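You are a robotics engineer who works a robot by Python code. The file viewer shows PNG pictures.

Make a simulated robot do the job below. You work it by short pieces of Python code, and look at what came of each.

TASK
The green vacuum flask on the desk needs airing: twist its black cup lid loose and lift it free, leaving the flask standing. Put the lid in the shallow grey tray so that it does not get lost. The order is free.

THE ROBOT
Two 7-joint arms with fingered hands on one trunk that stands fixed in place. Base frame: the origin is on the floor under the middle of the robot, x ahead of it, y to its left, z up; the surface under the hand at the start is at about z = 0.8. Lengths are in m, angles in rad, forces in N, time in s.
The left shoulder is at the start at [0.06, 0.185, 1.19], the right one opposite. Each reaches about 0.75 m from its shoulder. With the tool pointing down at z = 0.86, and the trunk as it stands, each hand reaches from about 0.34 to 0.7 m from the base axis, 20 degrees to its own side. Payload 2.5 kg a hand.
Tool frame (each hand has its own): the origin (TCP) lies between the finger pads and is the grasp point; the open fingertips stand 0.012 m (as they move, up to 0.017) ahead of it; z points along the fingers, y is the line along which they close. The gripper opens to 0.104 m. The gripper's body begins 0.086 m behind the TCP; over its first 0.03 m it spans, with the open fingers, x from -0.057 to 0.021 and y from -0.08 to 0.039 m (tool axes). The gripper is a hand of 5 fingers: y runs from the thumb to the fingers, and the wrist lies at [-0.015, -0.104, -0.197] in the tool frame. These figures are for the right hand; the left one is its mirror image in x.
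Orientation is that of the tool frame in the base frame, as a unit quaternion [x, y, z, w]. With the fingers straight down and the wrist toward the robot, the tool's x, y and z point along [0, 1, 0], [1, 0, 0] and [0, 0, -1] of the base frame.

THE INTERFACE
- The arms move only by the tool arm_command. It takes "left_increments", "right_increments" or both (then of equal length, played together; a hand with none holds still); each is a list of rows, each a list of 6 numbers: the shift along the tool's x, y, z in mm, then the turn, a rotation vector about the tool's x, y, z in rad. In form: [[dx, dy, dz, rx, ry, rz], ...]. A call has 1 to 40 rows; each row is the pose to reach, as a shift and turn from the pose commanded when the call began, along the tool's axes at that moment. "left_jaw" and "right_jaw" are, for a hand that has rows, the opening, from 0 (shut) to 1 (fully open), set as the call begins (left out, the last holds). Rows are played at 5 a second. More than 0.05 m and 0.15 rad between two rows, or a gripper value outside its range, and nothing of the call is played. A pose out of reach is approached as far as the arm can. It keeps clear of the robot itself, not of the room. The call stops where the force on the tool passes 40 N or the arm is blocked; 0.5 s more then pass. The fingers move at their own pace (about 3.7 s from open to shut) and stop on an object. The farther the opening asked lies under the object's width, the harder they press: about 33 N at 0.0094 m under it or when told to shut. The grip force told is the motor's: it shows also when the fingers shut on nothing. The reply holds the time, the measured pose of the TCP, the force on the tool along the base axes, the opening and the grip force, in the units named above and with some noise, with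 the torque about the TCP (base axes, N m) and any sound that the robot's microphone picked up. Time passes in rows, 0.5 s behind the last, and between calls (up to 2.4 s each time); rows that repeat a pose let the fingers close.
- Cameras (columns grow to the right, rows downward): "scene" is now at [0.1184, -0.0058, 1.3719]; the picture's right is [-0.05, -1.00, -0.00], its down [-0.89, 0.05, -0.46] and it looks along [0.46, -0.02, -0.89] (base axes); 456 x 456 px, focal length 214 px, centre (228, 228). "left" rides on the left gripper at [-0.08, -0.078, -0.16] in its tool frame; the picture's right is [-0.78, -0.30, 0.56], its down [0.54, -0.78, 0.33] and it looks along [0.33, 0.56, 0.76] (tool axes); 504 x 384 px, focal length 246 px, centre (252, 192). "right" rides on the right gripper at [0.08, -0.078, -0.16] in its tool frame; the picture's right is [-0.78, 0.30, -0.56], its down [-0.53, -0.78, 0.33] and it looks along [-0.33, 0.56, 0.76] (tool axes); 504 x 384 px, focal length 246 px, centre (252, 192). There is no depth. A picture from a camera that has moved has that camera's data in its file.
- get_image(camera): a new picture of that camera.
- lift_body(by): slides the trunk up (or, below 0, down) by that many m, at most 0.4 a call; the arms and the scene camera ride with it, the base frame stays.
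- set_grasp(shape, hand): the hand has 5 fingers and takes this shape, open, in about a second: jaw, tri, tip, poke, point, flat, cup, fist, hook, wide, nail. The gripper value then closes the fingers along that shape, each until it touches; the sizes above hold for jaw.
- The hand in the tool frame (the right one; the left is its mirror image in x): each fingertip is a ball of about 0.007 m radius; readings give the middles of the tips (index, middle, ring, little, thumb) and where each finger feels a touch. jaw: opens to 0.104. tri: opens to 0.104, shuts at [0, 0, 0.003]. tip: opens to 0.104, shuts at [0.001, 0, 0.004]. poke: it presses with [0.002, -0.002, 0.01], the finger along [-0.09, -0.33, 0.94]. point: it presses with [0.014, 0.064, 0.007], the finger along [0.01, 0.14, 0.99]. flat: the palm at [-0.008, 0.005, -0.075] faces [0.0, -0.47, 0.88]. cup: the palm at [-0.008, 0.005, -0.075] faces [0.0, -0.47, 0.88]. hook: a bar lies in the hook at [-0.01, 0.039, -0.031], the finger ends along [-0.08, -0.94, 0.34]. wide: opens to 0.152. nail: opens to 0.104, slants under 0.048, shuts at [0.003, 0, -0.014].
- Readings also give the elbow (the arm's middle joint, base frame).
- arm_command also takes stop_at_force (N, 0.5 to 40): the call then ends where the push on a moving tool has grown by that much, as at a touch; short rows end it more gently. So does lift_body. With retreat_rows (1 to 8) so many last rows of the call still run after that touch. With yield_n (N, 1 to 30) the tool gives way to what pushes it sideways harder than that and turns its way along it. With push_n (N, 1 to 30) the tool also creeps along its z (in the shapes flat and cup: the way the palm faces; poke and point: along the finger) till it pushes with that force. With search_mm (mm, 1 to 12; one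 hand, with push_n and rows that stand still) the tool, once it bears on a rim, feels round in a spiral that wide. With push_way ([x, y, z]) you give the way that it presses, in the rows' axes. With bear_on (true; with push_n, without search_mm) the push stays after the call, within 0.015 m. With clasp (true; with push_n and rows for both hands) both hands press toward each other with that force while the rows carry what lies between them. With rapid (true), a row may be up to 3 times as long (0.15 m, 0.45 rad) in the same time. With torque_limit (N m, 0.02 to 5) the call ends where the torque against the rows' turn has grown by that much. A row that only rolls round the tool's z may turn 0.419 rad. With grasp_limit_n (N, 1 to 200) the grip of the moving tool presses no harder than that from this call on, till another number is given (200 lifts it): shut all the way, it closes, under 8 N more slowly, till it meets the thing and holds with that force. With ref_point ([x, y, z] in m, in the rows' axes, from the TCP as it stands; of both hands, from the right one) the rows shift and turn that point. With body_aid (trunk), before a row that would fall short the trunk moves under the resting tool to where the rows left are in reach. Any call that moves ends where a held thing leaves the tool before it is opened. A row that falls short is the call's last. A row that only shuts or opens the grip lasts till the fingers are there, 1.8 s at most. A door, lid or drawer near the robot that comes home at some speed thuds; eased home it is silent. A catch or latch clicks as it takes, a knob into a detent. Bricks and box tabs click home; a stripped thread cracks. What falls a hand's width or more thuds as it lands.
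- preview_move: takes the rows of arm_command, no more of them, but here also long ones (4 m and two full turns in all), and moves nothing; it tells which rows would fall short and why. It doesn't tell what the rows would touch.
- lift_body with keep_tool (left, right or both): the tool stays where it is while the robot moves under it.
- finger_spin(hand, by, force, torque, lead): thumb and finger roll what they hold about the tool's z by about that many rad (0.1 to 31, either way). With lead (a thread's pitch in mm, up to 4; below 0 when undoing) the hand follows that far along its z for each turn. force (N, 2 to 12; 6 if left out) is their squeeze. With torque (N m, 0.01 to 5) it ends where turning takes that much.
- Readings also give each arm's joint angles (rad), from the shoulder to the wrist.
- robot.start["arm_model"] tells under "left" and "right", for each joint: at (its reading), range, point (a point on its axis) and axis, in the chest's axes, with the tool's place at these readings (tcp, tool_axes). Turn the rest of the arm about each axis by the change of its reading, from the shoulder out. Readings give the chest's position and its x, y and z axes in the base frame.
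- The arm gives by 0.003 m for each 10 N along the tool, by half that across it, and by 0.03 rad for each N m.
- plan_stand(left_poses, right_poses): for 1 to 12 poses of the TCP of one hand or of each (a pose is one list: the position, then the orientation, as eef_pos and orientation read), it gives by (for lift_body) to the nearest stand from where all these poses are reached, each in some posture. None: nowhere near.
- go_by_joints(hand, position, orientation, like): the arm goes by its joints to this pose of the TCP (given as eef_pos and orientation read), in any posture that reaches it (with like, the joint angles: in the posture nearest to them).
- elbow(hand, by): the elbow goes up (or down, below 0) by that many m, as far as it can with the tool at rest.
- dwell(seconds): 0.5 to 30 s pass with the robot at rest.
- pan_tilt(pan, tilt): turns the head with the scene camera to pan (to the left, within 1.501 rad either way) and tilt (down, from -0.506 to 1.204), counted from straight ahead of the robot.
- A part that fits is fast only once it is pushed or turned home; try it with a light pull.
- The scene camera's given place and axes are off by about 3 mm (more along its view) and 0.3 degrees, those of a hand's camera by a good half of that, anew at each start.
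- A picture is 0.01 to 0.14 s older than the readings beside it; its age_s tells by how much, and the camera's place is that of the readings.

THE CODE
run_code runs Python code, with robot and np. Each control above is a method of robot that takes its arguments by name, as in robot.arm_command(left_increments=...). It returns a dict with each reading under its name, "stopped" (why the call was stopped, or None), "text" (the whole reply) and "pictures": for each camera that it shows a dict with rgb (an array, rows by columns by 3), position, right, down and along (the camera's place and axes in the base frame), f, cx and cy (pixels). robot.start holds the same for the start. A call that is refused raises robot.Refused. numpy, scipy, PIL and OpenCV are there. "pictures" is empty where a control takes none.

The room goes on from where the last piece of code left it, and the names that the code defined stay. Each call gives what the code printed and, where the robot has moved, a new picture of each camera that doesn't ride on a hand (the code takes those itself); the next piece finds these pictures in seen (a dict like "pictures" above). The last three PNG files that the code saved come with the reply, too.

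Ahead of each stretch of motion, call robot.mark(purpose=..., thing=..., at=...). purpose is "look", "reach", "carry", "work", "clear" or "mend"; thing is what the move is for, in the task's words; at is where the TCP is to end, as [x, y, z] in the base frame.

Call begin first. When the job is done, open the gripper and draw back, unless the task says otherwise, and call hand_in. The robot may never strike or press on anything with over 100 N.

Request:
begin()

```text
The code runs in /workdir/runs/start0.
time_s: 0.0
left_eef_pos: [0.4392, 0.0064, 1.2297]
left_orientation: [0.706, 0.708, -0.001, -0.001]
left_wrist_force: [-0.5, -0.3, -1.0]
left_ft_torque: [0.03, 0.02, -0.03]
left_width: 0.1034
left_grip_force: 0.0
left_shape: jaw
left_fingertips: [[-0.0059, 0.0578, 0.0032], [0.0116, 0.0589, 0.0037], [0.0283, 0.0604, -0.0004], [0.0432, 0.0567, -0.0186], [-0.0007, -0.0594, 0.0019]]
left_joint angles: [2.161, 0.34, -1.401, 1.6, 1.52, -1.723, 1.255]
left_elbow: [0.2745, 0.2574, 1.3368]
right_eef_pos: [0.401, -0.3504, 1.1443]
right_orientation: [0.707, 0.707, 0.0, -0.001]
right_wrist_force: [0.2, -0.1, -1.0]
right_ft_torque: [0.01, 0.01, -0.01]
right_width: 0.1035
right_grip_force: 0.0
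right_shape: jaw
right_fingertips: [[0.006, 0.0577, 0.0034], [-0.0106, 0.059, 0.004], [-0.0281, 0.0591, 0.0001], [-0.0432, 0.057, -0.019], [0.0005, -0.0589, 0.0016]]
right_joint angles: [0.915, 1.276, -0.133, 1.934, 1.349, -1.801, 0.398]
right_elbow: [0.1385, -0.4438, 1.1571]
trunk travel left (down, up): [-0.745, 0.105]
chest position: [0.0047, -0.0023, 1.1898]
chest axes: [[1.0, 0.0004, -0.0033], [-0.0004, 1.0, 0.0017], [0.0033, -0.0017, 1.0]]
head pan, tilt: [-0.054, 1.089]
at 0 s; pictures: scene
```

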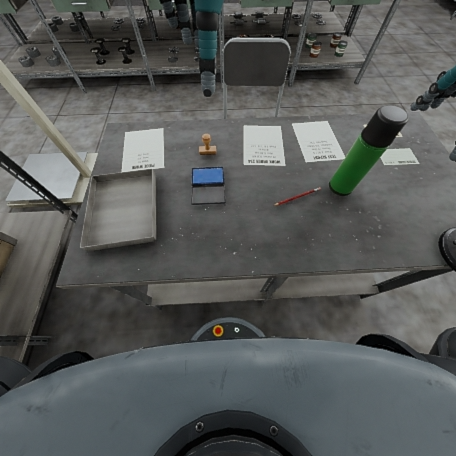

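```python
from PIL import Image
import json
print(robot.start.keys())
print(robot.start['arm_model'])
P={}
for c in ['scene','left','right']:
    r=robot.get_image(camera=c)
    p=r['pictures'][c]; P[c]=p
    print(c,{k:v for k,v in p.items() if k!='rgb'})
    im=Image.fromarray(p['rgb']); im=im.resize((im.width*2,im.height*2),Image.LANCZOS); im.save(f'{c}0.png')
```

```text
dict_keys(['stopped', 'text', 'time_s', 'left_eef_pos', 'left_orientation', 'left_wrist_force', 'left_ft_torque', 'left_width', 'left_grip_force', 'left_shape', 'left_fingertips', 'left_joint angles', 'left_elbow', 'right_eef_pos', 'right_orientation', 'right_wrist_force', 'right_ft_torque', 'right_width', 'right_grip_force', 'right_shape', 'right_fingertips', 'right_joint angles', 'right_elbow', 'trunk travel left (down, up)', 'chest position', 'chest axes', 'head pan, tilt', 'pictures', 'arm_model'])
{'left': {'at': [2.16072, 0.34034, -1.40098, 1.60047, 1.52036, -1.72229, 1.25472], 'range': [[-1.15192, 2.96706], [-0.40143, 2.56563], [-2.56563, 2.56563], [0.03491, 2.51327], [-2.86234, 2.86234], [-2.00713, 2.00713], [-3.00197, 3.00197]], 'point': [[0.0561, 0.1268, -0.0001], [0.0561, 0.187, -0.0002], [0.1194, 0.2141, 0.0425], [0.2706, 0.2588, 0.1485], [0.299, 0.1884, 0.1845], [0.3259, 0.0258, 0.2382], [0.3593, 0.0257, 0.1945]], 'axis': [[0.0, -1.0, 0.0017], [-0.5591, 0.0014, 0.8291], [-0.7815, -0.3348, -0.5264], [0.5978, -0.1606, -0.7854], [-0.1551, 0.938, -0.31], [-0.7554, -0.3148, -0.5747], [-0.6059, 0.0018, 0.7955]], 'slides': [False, False, False, False, False, False, False], 'tcp': [0.4314, 0.0102, 0.0416], 'tool_axes': [[-0.0023, 1.0, -0.004], [1.0, 0.0024, 0.0052], [0.0052, -0.004, -1.0]]}, 'right': {'at': [0.91385, 1.27584, -0.13247, 1.934, 1.34931, -1.80153, 0.39724], 'range': [[-1.15192, 2.96706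], [-0.40143, 2.56563], [-2.56563, 2.56563], [0.03491, 2.51327], [-2.86234, 2.86234], [-2.00713, 2.00713], [-3.00197, 3.00197]], 'point': [[0.0561, -0.1228, 0.0004], [0.0561, -0.183, 0.0005], [0.0747, -0.2605, -0.0137], [0.1324, -0.4406, -0.0326], [0.1887, -0.4275, 0.0284], [0.2884, -0.3621, 0.1542], [0.3218, -0.3622, 0.1105]], 'axis': [[0.0, -1.0, 0.0017], [-0.6081, -0.0013, -0.7939], [0.2307, -0.9571, -0.1751], [-0.6726, -0.287, 0.6821], [0.5753, 0.3771, 0.7259], [0.3064, -0.9221, 0.2363], [0.6068, -0.002, -0.7948]], 'slides': [False, False, False, False, False, False, False], 'tcp': [0.3941, -0.3475, -0.0424], 'tool_axes': [[0.0012, 1.0, -0.0016], [1.0, -0.0012, 0.0063], [0.0063, -0.0016, -1.0]]}}
scene {'position': array([ 0.1184, -0.0058,  1.3719]), 'right': array([-0.0542, -0.9985, -0.0015]), 'down': array([-0.8861,  0.0488, -0.4609]), 'along': array([ 0.4602, -0.0236, -0.8875]), 'f': 214.2, 'cx': 228.0, 'cy': 228.0, 'age_s': 0.044}
left {'position': array([ 0.3628, -0.0745,  1.3885]), 'right': array([-0.2951, -0.7773, -0.5557]), 'down': array([-0.7786,  0.5327, -0.3318]), 'along': array([ 0.5539,  0.3347, -0.7623]), 'f': 245.7, 'cx': 252.0, 'cy': 192.0, 'age_s': 0.025}
right {'position': array([ 0.3234, -0.2712,  1.3048]), 'right': array([ 0.2964, -0.777 ,  0.5553]), 'down': array([-0.7769, -0.5343, -0.3331]), 'along': array([ 0.5556, -0.3326, -0.762 ]), 'f': 245.7, 'cx': 252.0, 'cy': 192.0, 'age_s': 0.031}
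at 0 s; pictures: scene0.png, left0.png, right0.png
```

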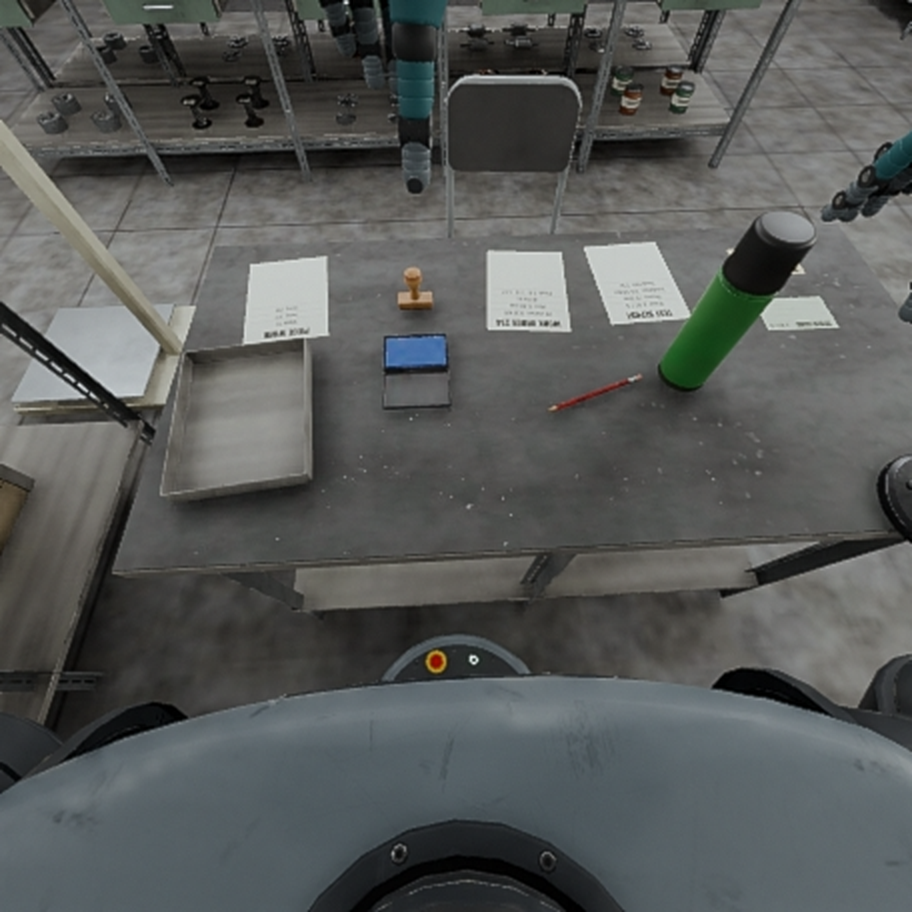

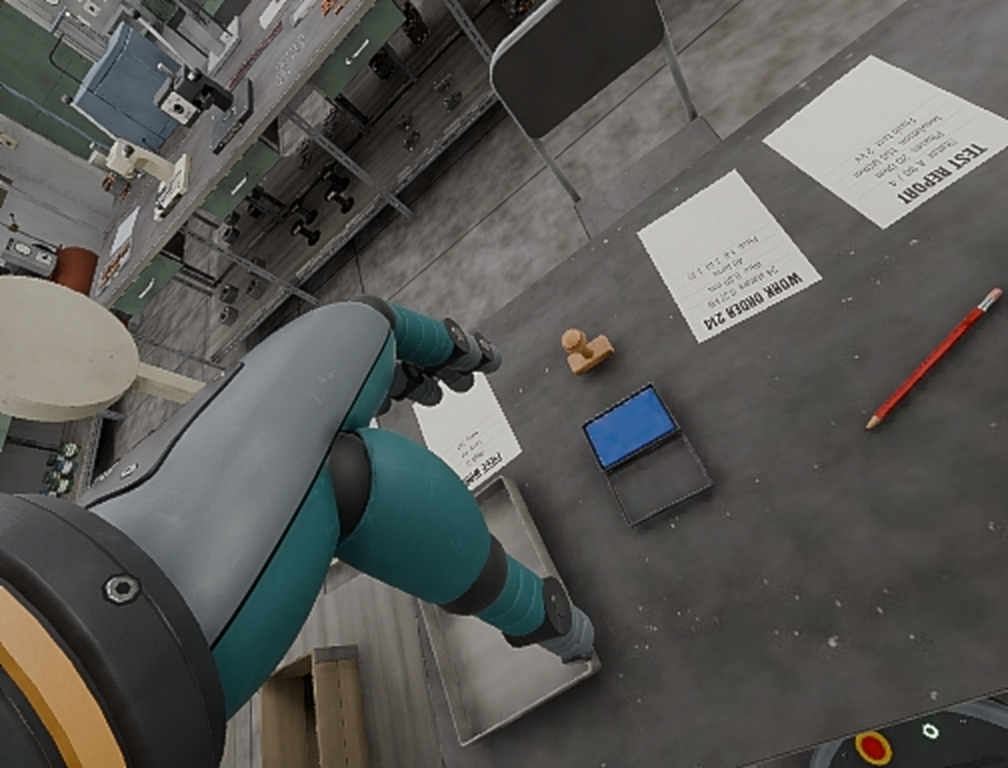

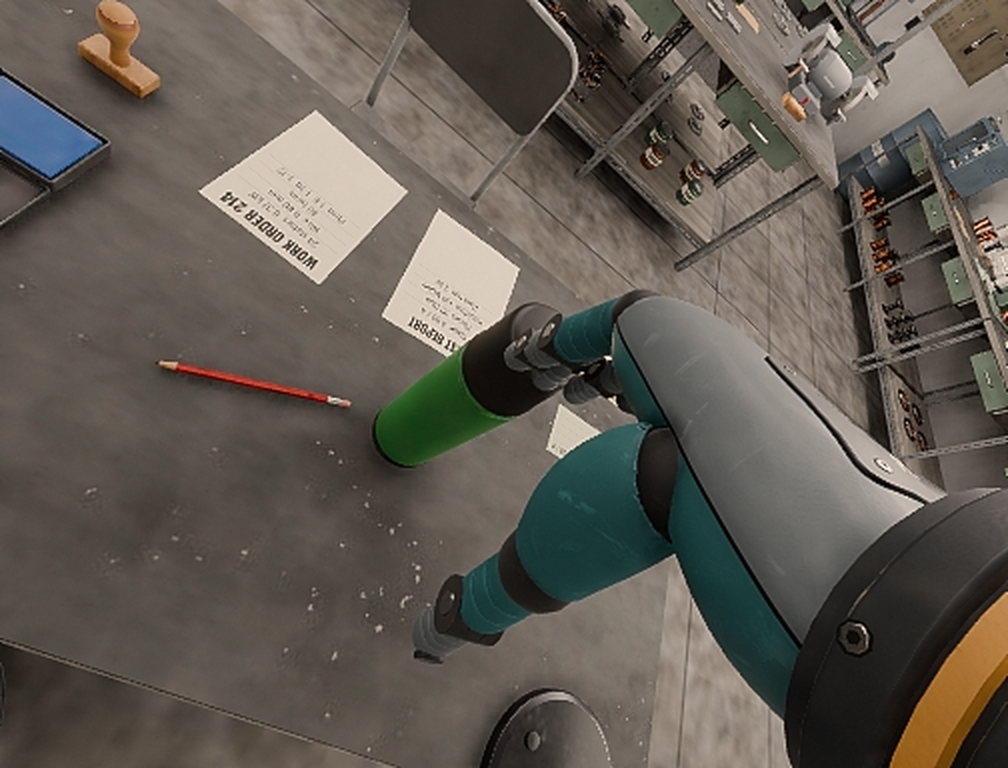

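```python
def ray(p,u,v):
    d=p['along']+p['right']*(u-p['cx'])/p['f']+p['down']*(v-p['cy'])/p['f']
    return np.array(p['position']),d/np.linalg.norm(d)
def onz(p,u,v,z):
    o,d=ray(p,u,v); return o+d*(z-o[2])/d[2]
def proj(p,X):
    X=np.atleast_2d(X)-p['position']; z=X@p['along']
    return np.stack([p['cx']+p['f']*(X@p['right'])/z,p['cy']+p['f']*(X@p['down'])/z],-1)
def tri(obs):
    A=np.zeros((3,3));b=np.zeros(3)
    for p,u,v in obs:
        o,d=ray(p,u,v);M=np.eye(3)-np.outer(d,d);A+=M;b+=M@o
    X=np.linalg.solve(A,b)
    return X,[np.round(proj(p,X)[0]-[u,v],1) for p,u,v in obs]
np.set_printoptions(precision=4,suppress=True)
S,L,R_=P['scene'],P['left'],P['right']
for s,l,r in [((487,250),(639,232),(316,110)),((561,252),(736,169),(408,190)),((571,331),(822,279),(320,284)),((487,330),(700,343),(199,191)),((548,410),(866,430),(155,362)),((641,377),(999,290),(350,403))]:
    print(tri([(S,s[0]/2,s[1]/2),(L,l[0]/2,l[1]/2),(R_,r[0]/2,r[1]/2)]))
def crop(p,box,k,name):
    im=Image.fromarray(p['rgb']).crop(box); im=im.resize((im.width*k,im.height*k),Image.BICUBIC); im.save(name); return im
crop(S,(315,95,425,205),9,'a.png'); crop(R_,(175,135,305,245),8,'b.png'); crop(S,(0,50,180,270),5,'c.png')
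```

```text
(array([ 0.8746, -0.1063,  0.805 ]), [array([-0.4, -0.8]), array([0.3, 0.1]), array([-0.1,  1.1])])
(array([ 0.8641, -0.2523,  0.8035]), [array([-0.7, -1.1]), array([ 0.7, -0.1]), array([-0.3,  1.4])])
(array([ 0.6586, -0.2352,  0.7988]), [array([-1.2, -0.9]), array([ 1.4, -0.3]), array([-0. ,  1.2])])
(array([ 0.6704, -0.0875,  0.7991]), [array([-0.8, -1.2]), array([0.6, 0.2]), array([0.1, 1.8])])
(array([ 0.4883, -0.1669,  0.8065]), [array([-1.1, -0.8]), array([1.5, 0.5]), array([0.7, 1. ])])
(array([ 0.5504, -0.3324,  0.8006]), [array([-1.4, -1.1]), array([1.4, 0.4]), array([0.5, 1.7])])
at 0 s; pictures: a.png, b.png, c.png
```

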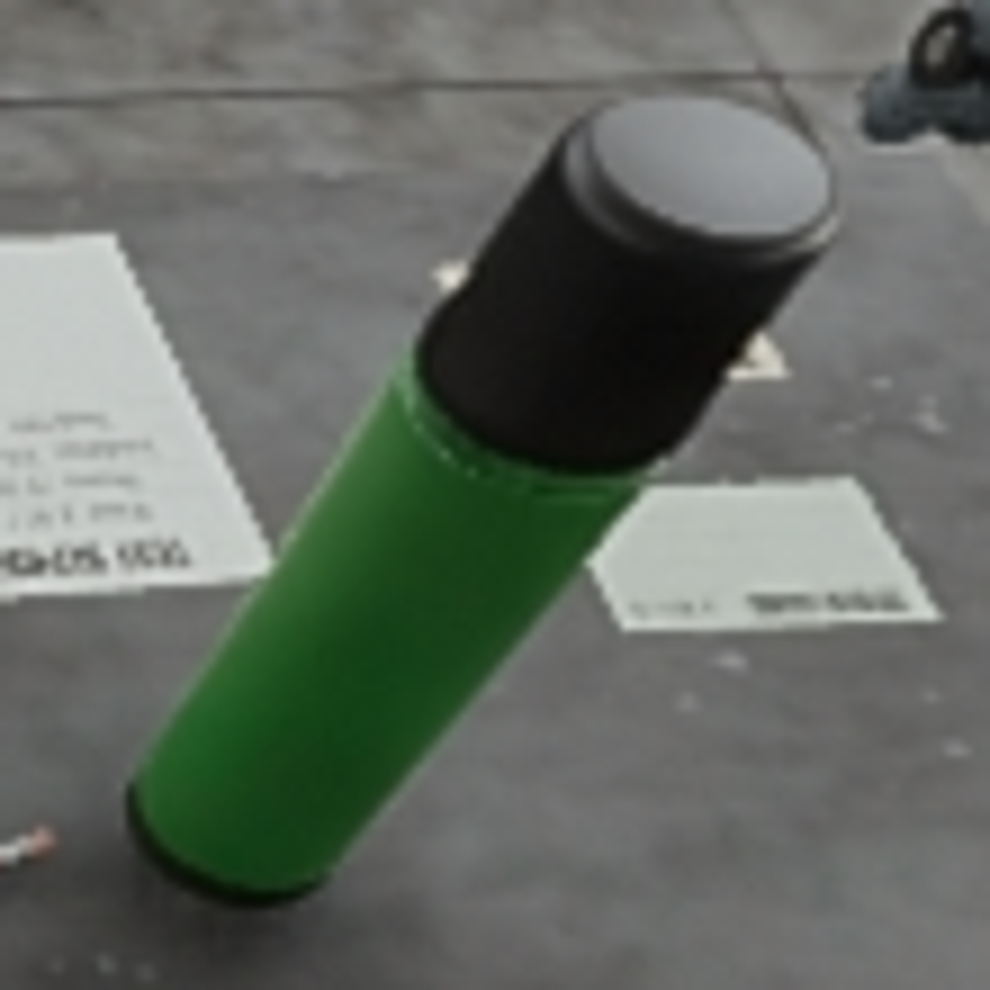

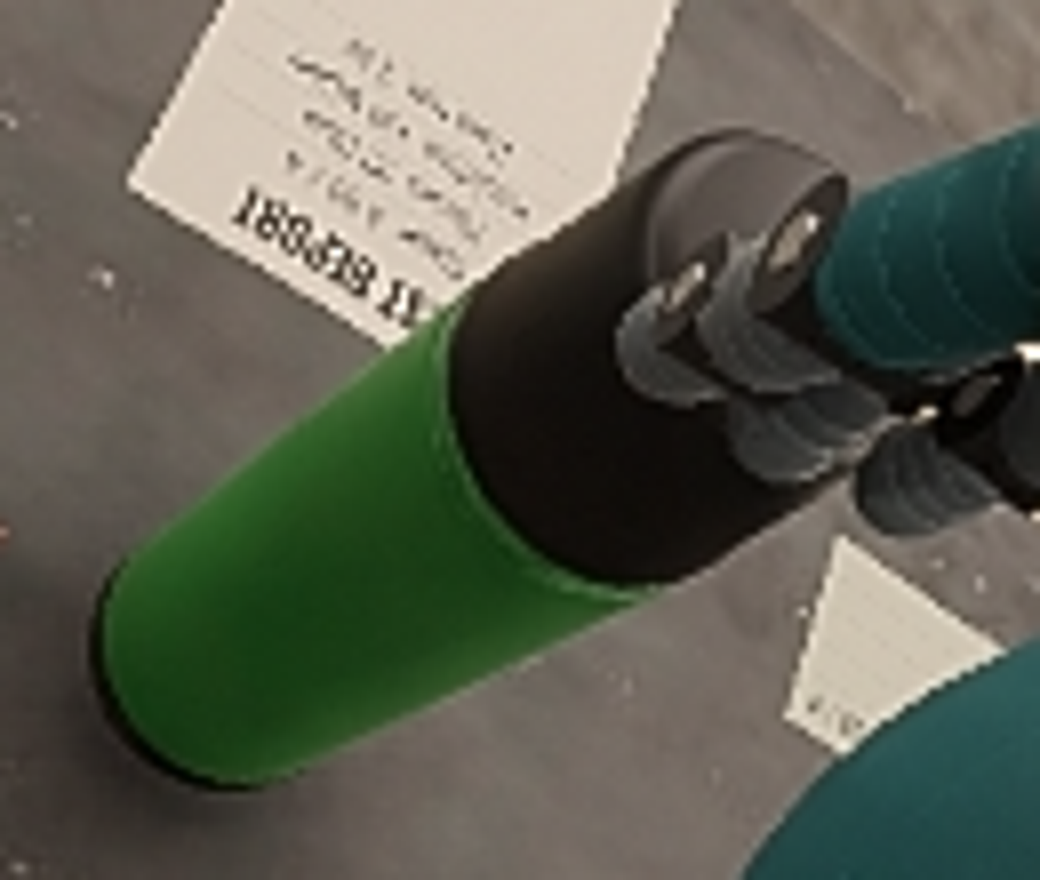

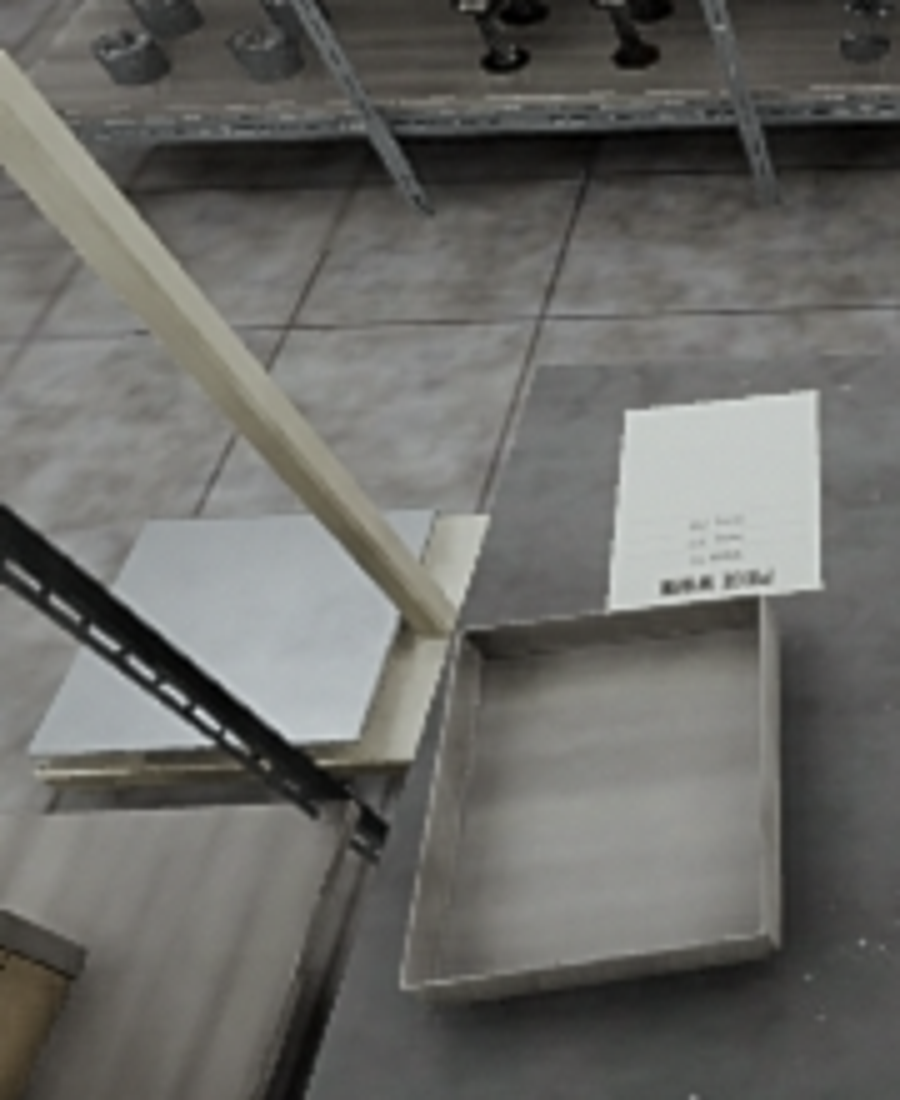

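```python
from scipy.optimize import least_squares
from scipy.spatial.transform import Rotation as Rot, Slerp
sc=lambda L_:[(S,315+u/9,95+v/9) for u,v in L_]
rc=lambda L_:[(R_,175+u/8,135+v/8) for u,v in L_]
top=sc([(590,140),(620,190),(700,228),(780,238),(828,205),(800,135),(740,103),(660,95)])+rc([(665,235),(685,170),(740,138)])
lb=sc([(415,355),(440,410),(500,452),(580,472),(650,462)])+rc([(448,370),(460,450),(520,540),(600,582),(660,585)])
ba=sc([(125,805),(150,860),(200,895),(260,906),(320,890)])+rc([(88,650),(110,720),(160,768),(230,792),(105,585)])
bs=sc([(395,375),(280,550),(135,785),(640,490),(590,560),(330,880)])+rc([(385,350),(120,570),(640,605),(290,780)])
ls=sc([(470,275),(560,140),(725,375),(800,270)])+rc([(480,285),(610,185),(700,570),(840,480)])
def res(x):
    c=x[:2];rb,rl,rt,zl,zt=x[2:7];out=[]
    def sh(p,u,v): return (p,u+(x[7] if p is S else 0),v+(x[8] if p is S else 0))
    for G,r,z in[(top,rt,zt),(lb,rl,zl),(ba,rb,0.801)]:
        for o in G: out.append(np.linalg.norm(onz(*sh(*o),z)[:2]-c)-r)
    for G,r in[(bs,rb),(ls,rl)]:
        for o in G:
            a,d=ray(*sh(*o));n=np.array([-d[1],d[0]]);n/=np.linalg.norm(n);out.append(abs((c-a[:2])@n)-r)
    out+= [(x[7]+1.5)*.001,(x[8]+2)*.001]
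    return np.array(out)
f=least_squares(res,[.55,-.4,.035,.033,.028,.98,1.05,0,0]);print(f.x,np.std(f.fun))
for s,l in [((760/5,50+596/5),(502,476)),((770/5,50+935/5),(599,667)),((402/5,50+988/5),(463,745))]:
    print(tri([(S,*s),(L,l[0]/2,l[1]/2)]))
for u,v in [(460,630),(760,596),(770,935),(402,988)]: print(onz(S,u/5,50+v/5,0.84))
for u,v in [(113,572),(900,532),(215,247)]: print(onz(S,u/2,v/2,0.8))
```

```text
[ 0.5539 -0.3991  0.0379  0.0353  0.0289  0.9959  1.0625 -2.3282 -1.1179] 0.000990962442779134
(array([0.6459, 0.2271, 0.8182]), [array([-0.5, -0.2]), array([ 0.6, -0.1])])
(array([0.3892, 0.1918, 0.8155]), [array([0.3, 0.1]), array([-0.4,  0.1])])
(array([0.3665, 0.3931, 0.8196]), [array([-0.4, -0.1]), array([ 0.4, -0. ])])
[0.6057 0.4052 0.84  ]
[0.6239 0.2161 0.84  ]
[0.3776 0.184  0.84  ]
[0.3569 0.3773 0.84  ]
[0.2675 0.4405 0.8   ]
[ 0.2638 -0.6242  0.8   ]
[0.916  0.4386 0.8   ]
at 0 s; pictures: none, as the robot has not moved
```

```python
FL=np.array([0.554,-0.399])
def Rside(psi):
    z=np.array([np.cos(psi),np.sin(psi),0]);x=np.array([0,0,1.]);return Rot.from_matrix(np.c_[x,np.cross(z,x),z])
def Rdown(a):
    y=np.array([np.cos(a),np.sin(a),0]);z=np.array([0,0,-1.]);return Rot.from_matrix(np.c_[np.cross(y,z),y,z])
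D=np.radians
def pose(p,R): return [float(v) for v in list(p)+list(R.as_quat())]
for a in [-90,-50,0]:
    print(a,robot.plan_stand(left_poses=[pose([*FL,1.035],Rdown(D(a)))])['text'])
AM=robot.start['arm_model'];CP=np.array(robot.start['chest position']);CA=np.array(robot.start['chest axes']).T
def fk(h,q,dz=0):
    m=AM[h];R=np.eye(3);t=np.zeros(3);pts=[]
    for i in range(7):
        p=np.array(m['point'][i]);a=np.array(m['axis'][i]);a=a/np.linalg.norm(a)
        pts.append(R@p+t)
        Ri=Rot.from_rotvec(a*(q[i]-m['at'][i])).as_matrix()
        t=R@(p-Ri@p)+t;R=R@Ri
    W=lambda v:CA@v+CP+[0,0,dz]
    return W(R@np.array(m['tcp'])+t),Rot.from_matrix(CA@R@np.array(m['tool_axes']).T),[W(p) for p in pts]
def ik(h,p,R,q0,dz=0):
    lo,hi=np.array(AM[h]['range']).T;lo=lo+.05;hi=hi-.05
    def r(q):
        a,b,_=fk(h,q,dz);return np.r_[a-p,.2*(b*R.inv()).as_rotvec(),.002*(q-q0)]
    s=least_squares(r,np.clip(q0,lo+1e-3,hi-1e-3),bounds=(lo,hi),max_nfev=40)
    return s.x,np.linalg.norm(s.fun[:6])
print(fk('left',AM['left']['at'])[0])
for xy in [(0.42,-0.2),(0.42,-0.12),(0.44,-0.06),(0.42,0.0),(0.5,-0.07)]:
    out=[]
    for sg in(-1,1):
        q=np.array(AM['left']['at']);last=None
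        for a in range(-30,-30+sg*200,sg*10):
            q2,e=ik('left',np.array([*xy,1.04]),Rdown(D(a)),q)
            if e>.002:break
            q=q2;last=a
        out.append((last,q.round(2)))
    print(xy,out)
for u,v in [(384,335),(447,335),(451,406),(384,408)]: print(onz(S,u/2,v/2,0.805))
```

```text
-90 by: None
-50 by: None
0 by: None
[0.4362 0.008  1.23  ]
(0.42, -0.2) [(-110, array([ 1.56, -0.28, -1.27,  0.73,  1.85, -1.37, -0.94])), (0, array([ 1.76, -0.35, -1.58,  1.25,  1.11, -1.57,  1.6 ]))]
(0.42, -0.12) [(-140, array([ 1.59, -0.25, -1.27,  0.56,  1.99, -1.75, -1.54])), (40, array([ 1.8 , -0.33, -1.63,  1.23,  1.3 , -1.91,  2.16]))]
(0.44, -0.06) [(-150, array([ 1.62, -0.21, -1.32,  0.42,  1.99, -1.93, -1.84])), (70, array([ 1.88, -0.3 , -1.81,  1.05,  1.61, -1.96,  2.46]))]
(0.42, 0.0) [(-190, array([ 1.94, -0.23, -2.39,  0.67,  2.81, -1.96, -2.64])), (120, array([ 2.06, -0.33, -2.35,  0.89,  2.45, -1.91,  2.95]))]
(0.5, -0.07) [(-110, array([ 1.58, -0.08, -1.26,  0.53,  1.93, -1.57, -1.28])), (50, array([ 1.76, -0.28, -1.67,  0.92,  1.22, -1.86,  1.99]))]
[0.6572 0.0919 0.805 ]
[ 0.6511 -0.0181  0.805 ]
[ 0.5021 -0.0178  0.805 ]
[0.5041 0.0883 0.805 ]
at 0 s; pictures: scene
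```

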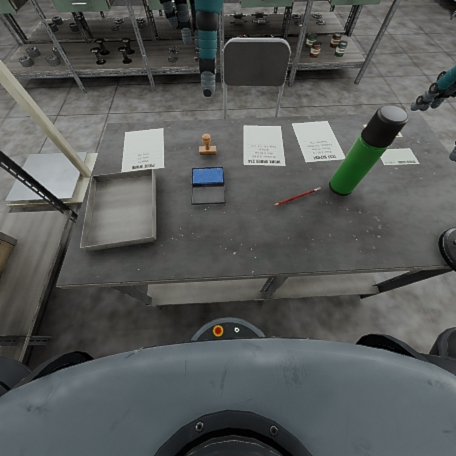

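```python
from scipy.interpolate import CubicSpline
CMD={h:(np.array(robot.start[h+'_eef_pos']),Rot.from_quat(robot.start[h+'_orientation'])) for h in('left','right')}
def rows(h,poses,base=None):
    p0,R0=base or CMD[h]
    return [[float(v) for v in np.r_[R0.inv().apply(p-p0)*1000,(R0.inv()*R).as_rotvec()]] for p,R in poses]
def ease(n,a=0.25):
    t=np.linspace(0,1,2001);v=np.clip(np.minimum(t,1-t)/a,0,1);s=np.cumsum(v);s=(s-s[0])/(s[-1]-s[0])
    return np.interp(np.arange(1,n+1)/n,t,s)
def bez(C,s):
    C=[np.array(c,float) for c in C]
    while len(C)>1: C=[a*(1-s)+b*s for a,b in zip(C,C[1:])]
    return C[0]
def curve(C,R0,R1,n,r0=0,r1=1):
    sl=Slerp([0,1],Rot.concatenate([R0,R1]))
    return [(bez(C,s),sl(np.clip((s-r0)/(r1-r0),0,1))) for s in ease(n)]
def steps(h,poses,base=None):
    A=[base or CMD[h]]+poses
    return max(np.linalg.norm(a[0]-b[0]) for a,b in zip(A,A[1:])),max((a[1].inv()*b[1]).magnitude() for a,b in zip(A,A[1:]))
ZG=0.925;MID=np.array([0.43,-0.055])
box=np.array([[x,y,z] for x in np.linspace(-.058,.024,5) for y in np.linspace(-.068,.074,7) for z in np.linspace(-.129,.011,5)]+[[.08,-.078,-.16]])
for psi in(10,20,30):
    Rg=Rside(D(psi));g=np.array([*FL,ZG]);pre=g-Rg.apply([0,0,.10])
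    p0,R0=CMD['right']
    path=curve([p0,[0.40,-0.42,1.02],pre],R0,Rg,24)
    q=np.array(AM['right']['at']);cl=1
    for p,R in path:
        q,e=ik('right',p,R,q);B=R.apply(box)+p;B=B[B[:,2]<1.08]
        if len(B): cl=min(cl,np.linalg.norm(B[:,:2]-FL,axis=1).min()-.038)
    print(psi,steps('right',path),'clear',cl,q,e)
    q,e=ik('right',g,Rg,q);print(' grasp',q,e,fk('right',q)[2][3],fk('right',q)[2][5])
    full=path+[(g,Rg),(g+[0,0,.03],Rg),(np.array([*MID,ZG+.03]),Rside(D(65))),(np.array([*MID,ZG]),Rside(D(65)))]
    for p,R in curve([g,[*MID,ZG]],Rg,Rside(D(65)),8): q,e=ik('right',p,R,q)
    print(' mid',q,e,fk('right',q)[2][3],fk('right',q)[2][5])
    print(robot.preview_move(right_increments=rows('right',full))['text'])
```

```text
10 (np.float64(0.014583300180544727), 0.11092161916749173) clear 0.03396504649059389 [ 0.1581 -0.2741  1.0539  1.7286  1.303  -0.5818 -0.0055] 1.424333285003902e-06
 grasp [ 0.3897 -0.2219  0.9665  1.434   1.3003 -0.4098 -0.1889] 2.752690787900746e-05 [ 0.1728 -0.142   0.9472] [ 0.3416 -0.3304  0.91  ]
 mid [-0.2549 -0.3514  0.3061  1.8959  1.3537 -0.8768 -0.0424] 5.999600543843721e-07 [ 0.0148 -0.0981  0.9377] [ 0.252  -0.1896  0.91  ]
every row is in reach
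right fingertips at the last pose, as now bent (base frame): [[0.484, -0.077, 0.932], [0.485, -0.076, 0.915], [0.484, -0.08, 0.898], [0.474, -0.096, 0.883], [0.377, -0.028, 0.925]]
20 (np.float64(0.01474831982972492), 0.10587385999100285) clear 0.03175961644820976 [ 0.2105 -0.1091  1.1374  1.5889  1.3261 -0.8321  0.0121] 6.433904681153089e-07
 grasp [ 0.414  -0.1291  1.0328  1.3758  1.2467 -0.6553 -0.1196] 1.2061419068333883e-05 [ 0.1788 -0.1676  0.9468] [ 0.3329 -0.3683  0.91  ]
 mid [-0.2549 -0.3514  0.3061  1.8959  1.3537 -0.8768 -0.0424] 1.2608234194984099e-06 [ 0.0148 -0.0981  0.9377] [ 0.252  -0.1896  0.91  ]
every row is in reach
right fingertips at the last pose, as now bent (base frame): [[0.484, -0.077, 0.932], [0.485, -0.076, 0.915], [0.484, -0.08, 0.898], [0.474, -0.096, 0.883], [0.377, -0.028, 0.925]]
30 (np.float64(0.014916246464381706), 0.10127856978292928) clear 0.029027875750738223 [ 0.2506  0.0876  1.152   1.3752  1.3852 -1.0203 -0.0148] 4.879090755596209e-07
 grasp [ 0.4232  0.0038  1.034   1.2604  1.2781 -0.8446 -0.1011] 6.8912234237431445e-06 [ 0.181  -0.2035  0.9479] [ 0.331  -0.4072  0.91  ]
 mid [-0.2549 -0.3514  0.3062  1.8959  1.3537 -0.8768 -0.0424] 1.988101621665237e-06 [ 0.0148 -0.0981  0.9377] [ 0.252  -0.1896  0.91  ]
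every row is in reach
right fingertips at the last pose, as now bent (base frame): [[0.484, -0.077, 0.932], [0.485, -0.076, 0.915], [0.484, -0.08, 0.898], [0.474, -0.096, 0.883], [0.377, -0.028, 0.925]]
at 0 s; pictures: scene
```

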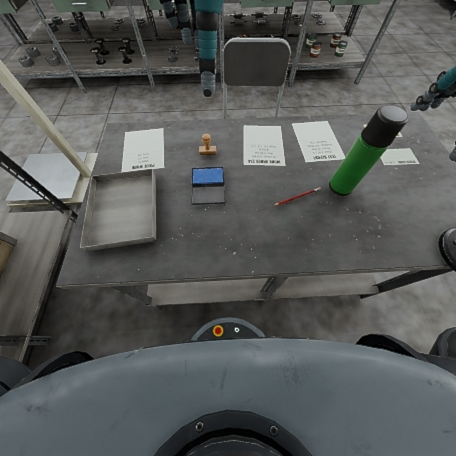

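```python
LAST={}
def go(left=None,right=None,show=True,**kw):
    a={}
    if left: a['left_increments']=rows('left',left)
    if right: a['right_increments']=rows('right',right)
    r=robot.arm_command(**a,**kw)
    for h,pp in(('left',left),('right',right)):
        if pp:
            m=(np.array(r[h+'_eef_pos']),Rot.from_quat(r[h+'_orientation']))
            if show: print(h,'err',(m[0]-pp[-1][0])*1000,(m[1]*pp[-1][1].inv()).as_rotvec())
            CMD[h]=m if r['stopped'] else pp[-1]
    if show: print(r['text'])
    LAST['r']=r
    return r
def snap(c,name=None,k=2):
    p=robot.get_image(camera=c)['pictures'][c]
    if name: im=Image.fromarray(p['rgb']); im.resize((im.width*k,im.height*k),Image.LANCZOS).save(name)
    return p
Rg=Rside(D(30));g=np.array([*FL,ZG]);pre=g-Rg.apply([0,0,.085])
p0,R0=CMD['right']
path=curve([p0,[0.40,-0.41,1.06],pre-Rg.apply([0,0,.06])+[0,0,.01],pre],R0,Rg,19,0,0.95)
print(steps('right',path))
cl=1
for p,R in path:
    B=R.apply(box)+p;B=B[B[:,2]<1.08]
    if len(B): cl=min(cl,np.linalg.norm(B[:,:2]-FL,axis=1).min()-.038)
pv=robot.preview_move(right_increments=rows('right',path))['text'];print(cl,pv)
if cl>.025 and 'every row is in reach' in pv:
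    robot.mark(purpose='reach',thing='green vacuum flask',at=[float(v) for v in g])
    r=go(right=path,right_jaw=1.0)
    R1=snap('right','a.png')
```

```text
(np.float64(0.023262036103310145), 0.134664026304172)
0.030394188555521028 every row is in reach
right fingertips at the last pose, as now bent (base frame): [[0.511, -0.49, 0.932], [0.513, -0.491, 0.915], [0.509, -0.493, 0.898], [0.492, -0.501, 0.883], [0.452, -0.389, 0.926]]
right err [-0.1878  0.9     0.6   ] [-0.0055 -0.0015 -0.0028]
time_s: 4.8
left_eef_pos: [0.4393, 0.006, 1.2297]
left_orientation: [0.706, 0.708, -0.001, -0.001]
left_wrist_force: [-0.1, -0.4, 0.0]
left_ft_torque: [0.0, 0.03, 0.04]
left_width: 0.1034
left_grip_force: 0.1
left_shape: jaw
left_fingertips: [[-0.0059, 0.0578, 0.0032], [0.0116, 0.0589, 0.0037], [0.0283, 0.0604, -0.0004], [0.0432, 0.0567, -0.0186], [-0.0007, -0.0594, 0.0019]]
left_joint angles: [2.161, 0.337, -1.401, 1.597, 1.52, -1.723, 1.255]
left_elbow: [0.2764, 0.2537, 1.34]
right_eef_pos: [0.4802, -0.4406, 0.9256]
right_orientation: [0.683, 0.184, 0.683, -0.18]
right_wrist_force: [0.4, -0.8, 1.0]
right_ft_torque: [0.02, 0.0, -0.07]
right_width: 0.1035
right_grip_force: 0.1
right_shape: jaw
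right_fingertips: [[0.006, 0.0577, 0.0034], [-0.0106, 0.059, 0.004], [-0.0281, 0.0591, 0.0001], [-0.0432, 0.057, -0.019], [0.0005, -0.0589, 0.0016]]
right_joint angles: [0.223, 0.091, 1.072, 1.379, 1.429, -0.942, -0.016]
right_elbow: [0.126, -0.2262, 0.9328]
right joints allow a turn about the tool's z of: [2.269, -0.873]
trunk travel left (down, up): [-0.745, 0.105]
chest position: [0.0044, -0.0022, 1.1916]
chest axes: [[1.0, 0.0, -0.0032], [0.0, 1.0, 0.0012], [0.0032, -0.0012, 1.0]]
head pan, tilt: [-0.054, 1.089]
at 5 s; pictures: scene, a.png
```

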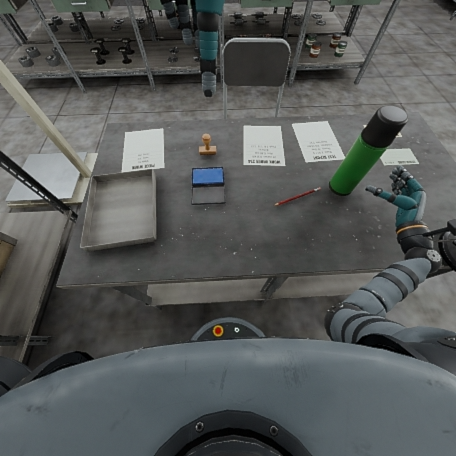

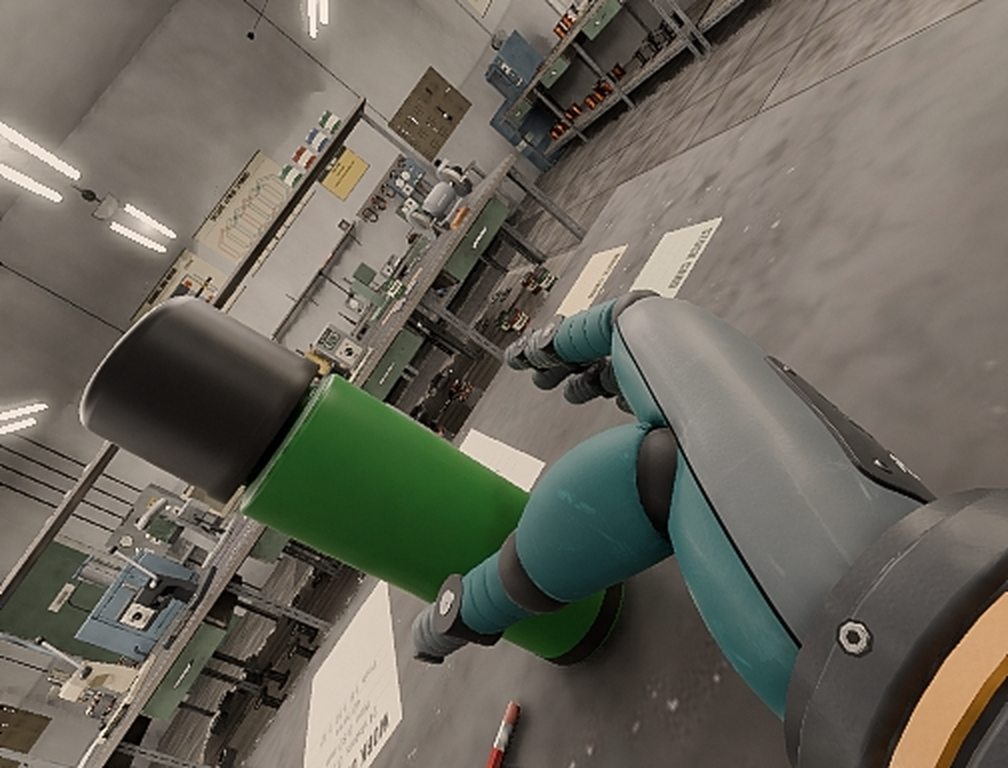

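```python
from PIL import ImageDraw
def overlay(p,circles,name,k=2,box=None):
    im=Image.fromarray(p['rgb']); 
    if box: im=im.crop(box)
    o=np.array(box[:2] if box else (0,0))
    im=im.resize((im.width*k,im.height*k),Image.BICUBIC);d=ImageDraw.Draw(im)
    for c,r,z in circles:
        t=np.linspace(0,2*np.pi,48);X=np.c_[c[0]+r*np.cos(t),c[1]+r*np.sin(t),np.full(48,z)]
        for u,v in (proj(p,X)-o)*k: d.ellipse([u-1,v-1,u+1,v+1],fill='red')
    im.save(name)
h=lambda L_:[(R1,u/2,v/2) for u,v in L_]
bs+=h([(340,377),(440,435),(525,489),(250,517),(340,560),(425,599)])
ls+=h([(220,309),(300,354),(110,443),(210,493)])
ba+=h([(562,665),(598,651),(620,610)])
f=least_squares(res,f.x);print(f.x,np.std(f.fun))
c=f.x[:2]
overlay(R1,[(c,f.x[2],.801),(c,f.x[2],.988),(c,f.x[3],f.x[5]),(c,f.x[4],f.x[6])],'a.png',3,(20,120,340,350))
```

```text
[ 0.5559 -0.4008  0.0385  0.0358  0.0293  0.9947  1.0615 -2.2264 -1.3301] 0.0011999290406820241
at 5 s; pictures: a.png
```

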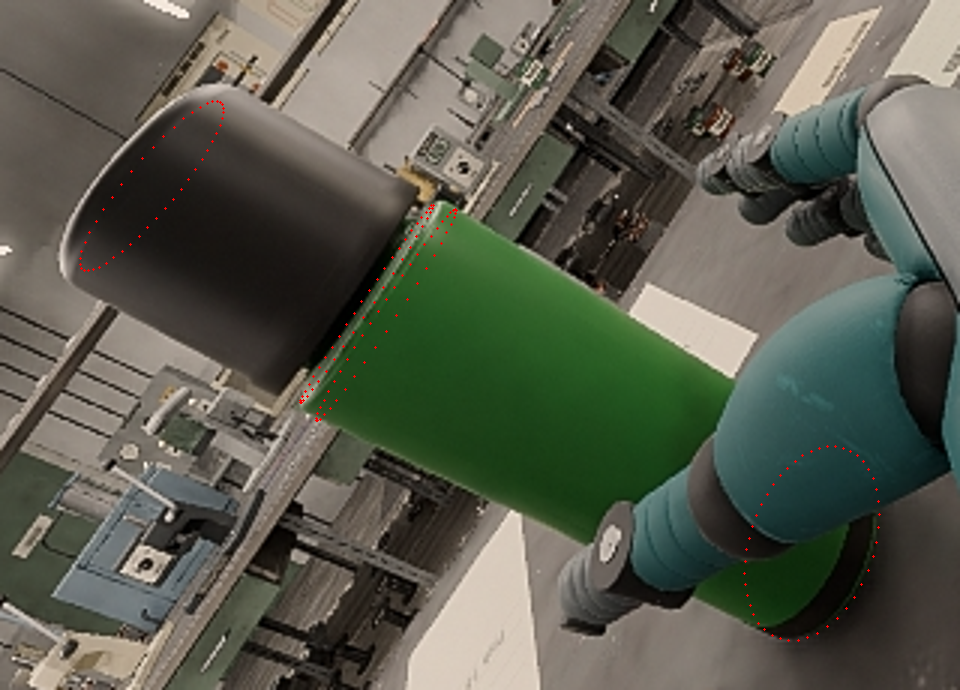

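```python
FL=np.array([0.5555,-0.4003])
g=np.array([*FL,ZG])+Rg.apply([0,0,.004])
robot.mark(purpose='reach',thing='green vacuum flask',at=[float(v) for v in g])
r=go(right=curve([CMD['right'][0],g],Rg,Rg,7),show=False)
print(r['stopped'],r['right_eef_pos'],r['right_wrist_force'])
if not r['stopped']:
    r=go(right=[(g,Rg)]*2,right_jaw=0.0)
    R2=snap('right','a.png')
```

```text
None [0.5579, -0.3995, 0.9252] [-0.9, -0.2, 0.4]
right err [-0.5641 -1.1     0.4   ] [-0.0075 -0.0049 -0.0028]
time_s: 9.2
left_eef_pos: [0.4395, 0.0059, 1.2297]
left_orientation: [0.706, 0.708, -0.001, -0.001]
left_wrist_force: [-0.3, 1.3, 0.1]
left_mean force: [-0.01, -0.06, 0.11]
left_ft_torque: [0.02, 0.0, 0.02]
left_width: 0.1034
left_grip_force: 0.1
left_shape: jaw
left_fingertips: [[-0.0059, 0.0578, 0.0032], [0.0116, 0.0589, 0.0037], [0.0283, 0.0604, -0.0004], [0.0432, 0.0567, -0.0186], [-0.0007, -0.0594, 0.0019]]
left_joint angles: [2.161, 0.337, -1.401, 1.599, 1.52, -1.723, 1.257]
left_elbow: [0.2768, 0.2524, 1.3389]
right_eef_pos: [0.5584, -0.3994, 0.9254]
right_orientation: [0.682, 0.185, 0.684, -0.179]
right_wrist_force: [0.1, 0.7, 0.3]
right_mean force: [0.3, -0.12, -0.01]
right_ft_torque: [-0.17, -0.1, 0.01]
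right_width: 0.06
right_grip_force: 33.0
right_shape: jaw
right_fingertips: [[0.0059, 0.0368, 0.0047], [-0.0115, 0.0384, 0.0046], [-0.0277, 0.0388, -0.0012], [-0.0433, 0.0389, -0.0121], [0.0014, -0.0411, 0.0026]]
right_touch: [[0.0058, 0.0345, 0.0034], [-0.0112, 0.0327, 0.0027], [-0.027, 0.0342, -0.0011], [-0.0417, 0.035, -0.0104], [0.0006, -0.038, -0.0038]]
right_joint angles: [0.386, 0.033, 0.956, 1.251, 1.351, -0.785, -0.105]
right_elbow: [0.1704, -0.2102, 0.9471]
right joints allow a turn about the tool's z of: [2.094, -0.698]
trunk travel left (down, up): [-0.745, 0.105]
chest position: [0.0048, -0.0005, 1.1912]
chest axes: [[1.0, 0.0, -0.0037], [0.0, 1.0, 0.0011], [0.0037, -0.0011, 1.0]]
head pan, tilt: [-0.054, 1.089]
at 9 s; pictures: scene, a.png
```

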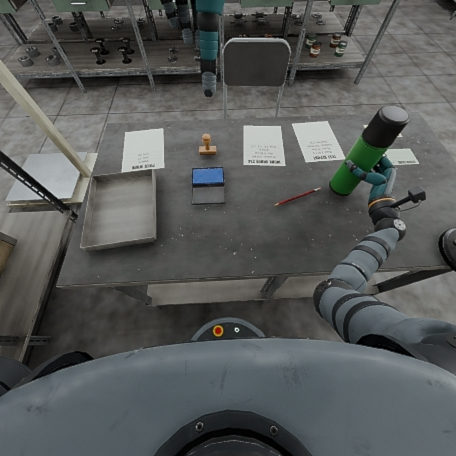

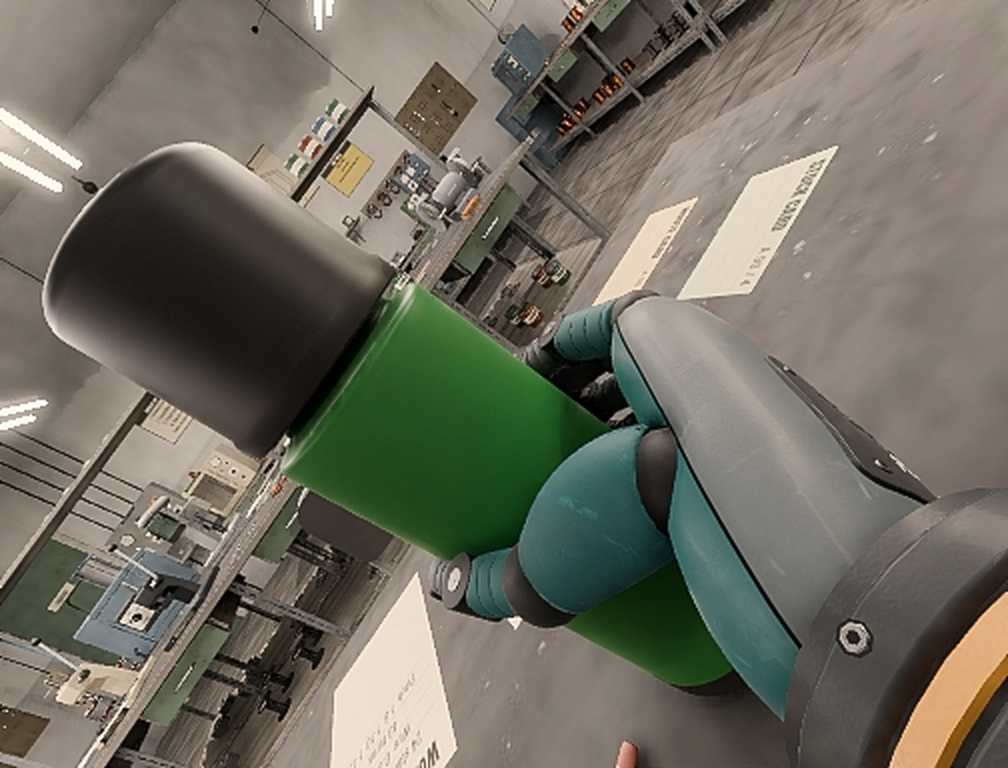

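```python
GP=g.copy()
Rm=Rside(D(75));MID=np.array([0.435,-0.065]);m=np.array([*MID,ZG])+Rm.apply([0,0,.004])
path=curve([g,g+[0,0,.05],g+[-.02,0.02,.05],m+[0,-0.04,.045],m+[0,0,.04],m+[0,0,.008]],Rg,Rm,20,0.1,0.9)
pv=robot.preview_move(right_increments=rows('right',path+[(m-[0,0,.004],Rm)]))['text'];print(steps('right',path),pv)
if 'every row is in reach' in pv:
    robot.mark(purpose='carry',thing='green vacuum flask',at=[float(v) for v in m])
    r=go(right=path)
    R3=snap('right','a.png');L3=snap('left','b.png')
```

```text
(np.float64(0.04193207120972325), 0.06544984694978752) every row is in reach
right fingertips at the last pose, as now bent (base frame): [[0.473, -0.067, 0.927], [0.474, -0.067, 0.91], [0.474, -0.071, 0.893], [0.471, -0.083, 0.878], [0.397, -0.048, 0.922]]
right err [-0.3353 -0.9637 -0.2   ] [-0.0028 -0.0057 -0.005 ]
time_s: 13.5
left_eef_pos: [0.4394, 0.0063, 1.2296]
left_orientation: [0.707, 0.708, -0.001, -0.001]
left_wrist_force: [0.6, -0.5, 0.3]
left_ft_torque: [-0.01, 0.01, 0.0]
left_width: 0.1034
left_grip_force: 0.1
left_shape: jaw
left_fingertips: [[-0.0059, 0.0578, 0.0032], [0.0116, 0.0589, 0.0037], [0.0283, 0.0604, -0.0004], [0.0432, 0.0567, -0.0186], [-0.0007, -0.0594, 0.0019]]
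left_joint angles: [2.161, 0.335, -1.401, 1.595, 1.52, -1.723, 1.255]
left_elbow: [0.2768, 0.2524, 1.3389]
right_eef_pos: [0.4357, -0.0621, 0.9328]
right_orientation: [0.561, 0.431, 0.563, -0.427]
right_wrist_force: [0.7, -0.1, -4.1]
right_ft_torque: [0.05, -0.03, 0.01]
right_width: 0.0559
right_grip_force: 33.1
right_shape: jaw
right_fingertips: [[0.0059, 0.0362, 0.0032], [-0.0113, 0.0359, 0.0043], [-0.028, 0.0363, 0.0006], [-0.0433, 0.0389, -0.0121], [0.0007, -0.04, 0.0026]]
right_touch: [[0.0049, 0.031, 0.0024], [-0.0112, 0.033, 0.0029], [-0.028, 0.0324, -0.0007], [-0.0426, 0.0337, -0.0119], [-0.0005, -0.0357, -0.0016]]
right_joint angles: [-0.206, 0.222, -0.04, 1.831, 1.726, -0.567, 0.058]
right_elbow: [0.026, -0.2428, 0.9251]
right joints allow a turn about the tool's z of: [0.0, -2.094]
trunk travel left (down, up): [-0.745, 0.105]
chest position: [0.0033, -0.0007, 1.1908]
chest axes: [[1.0, 0.0, -0.0033], [0.0, 1.0, 0.0006], [0.0033, -0.0006, 1.0]]
head pan, tilt: [-0.054, 1.089]
at 14 s; pictures: scene, a.png, b.png
```

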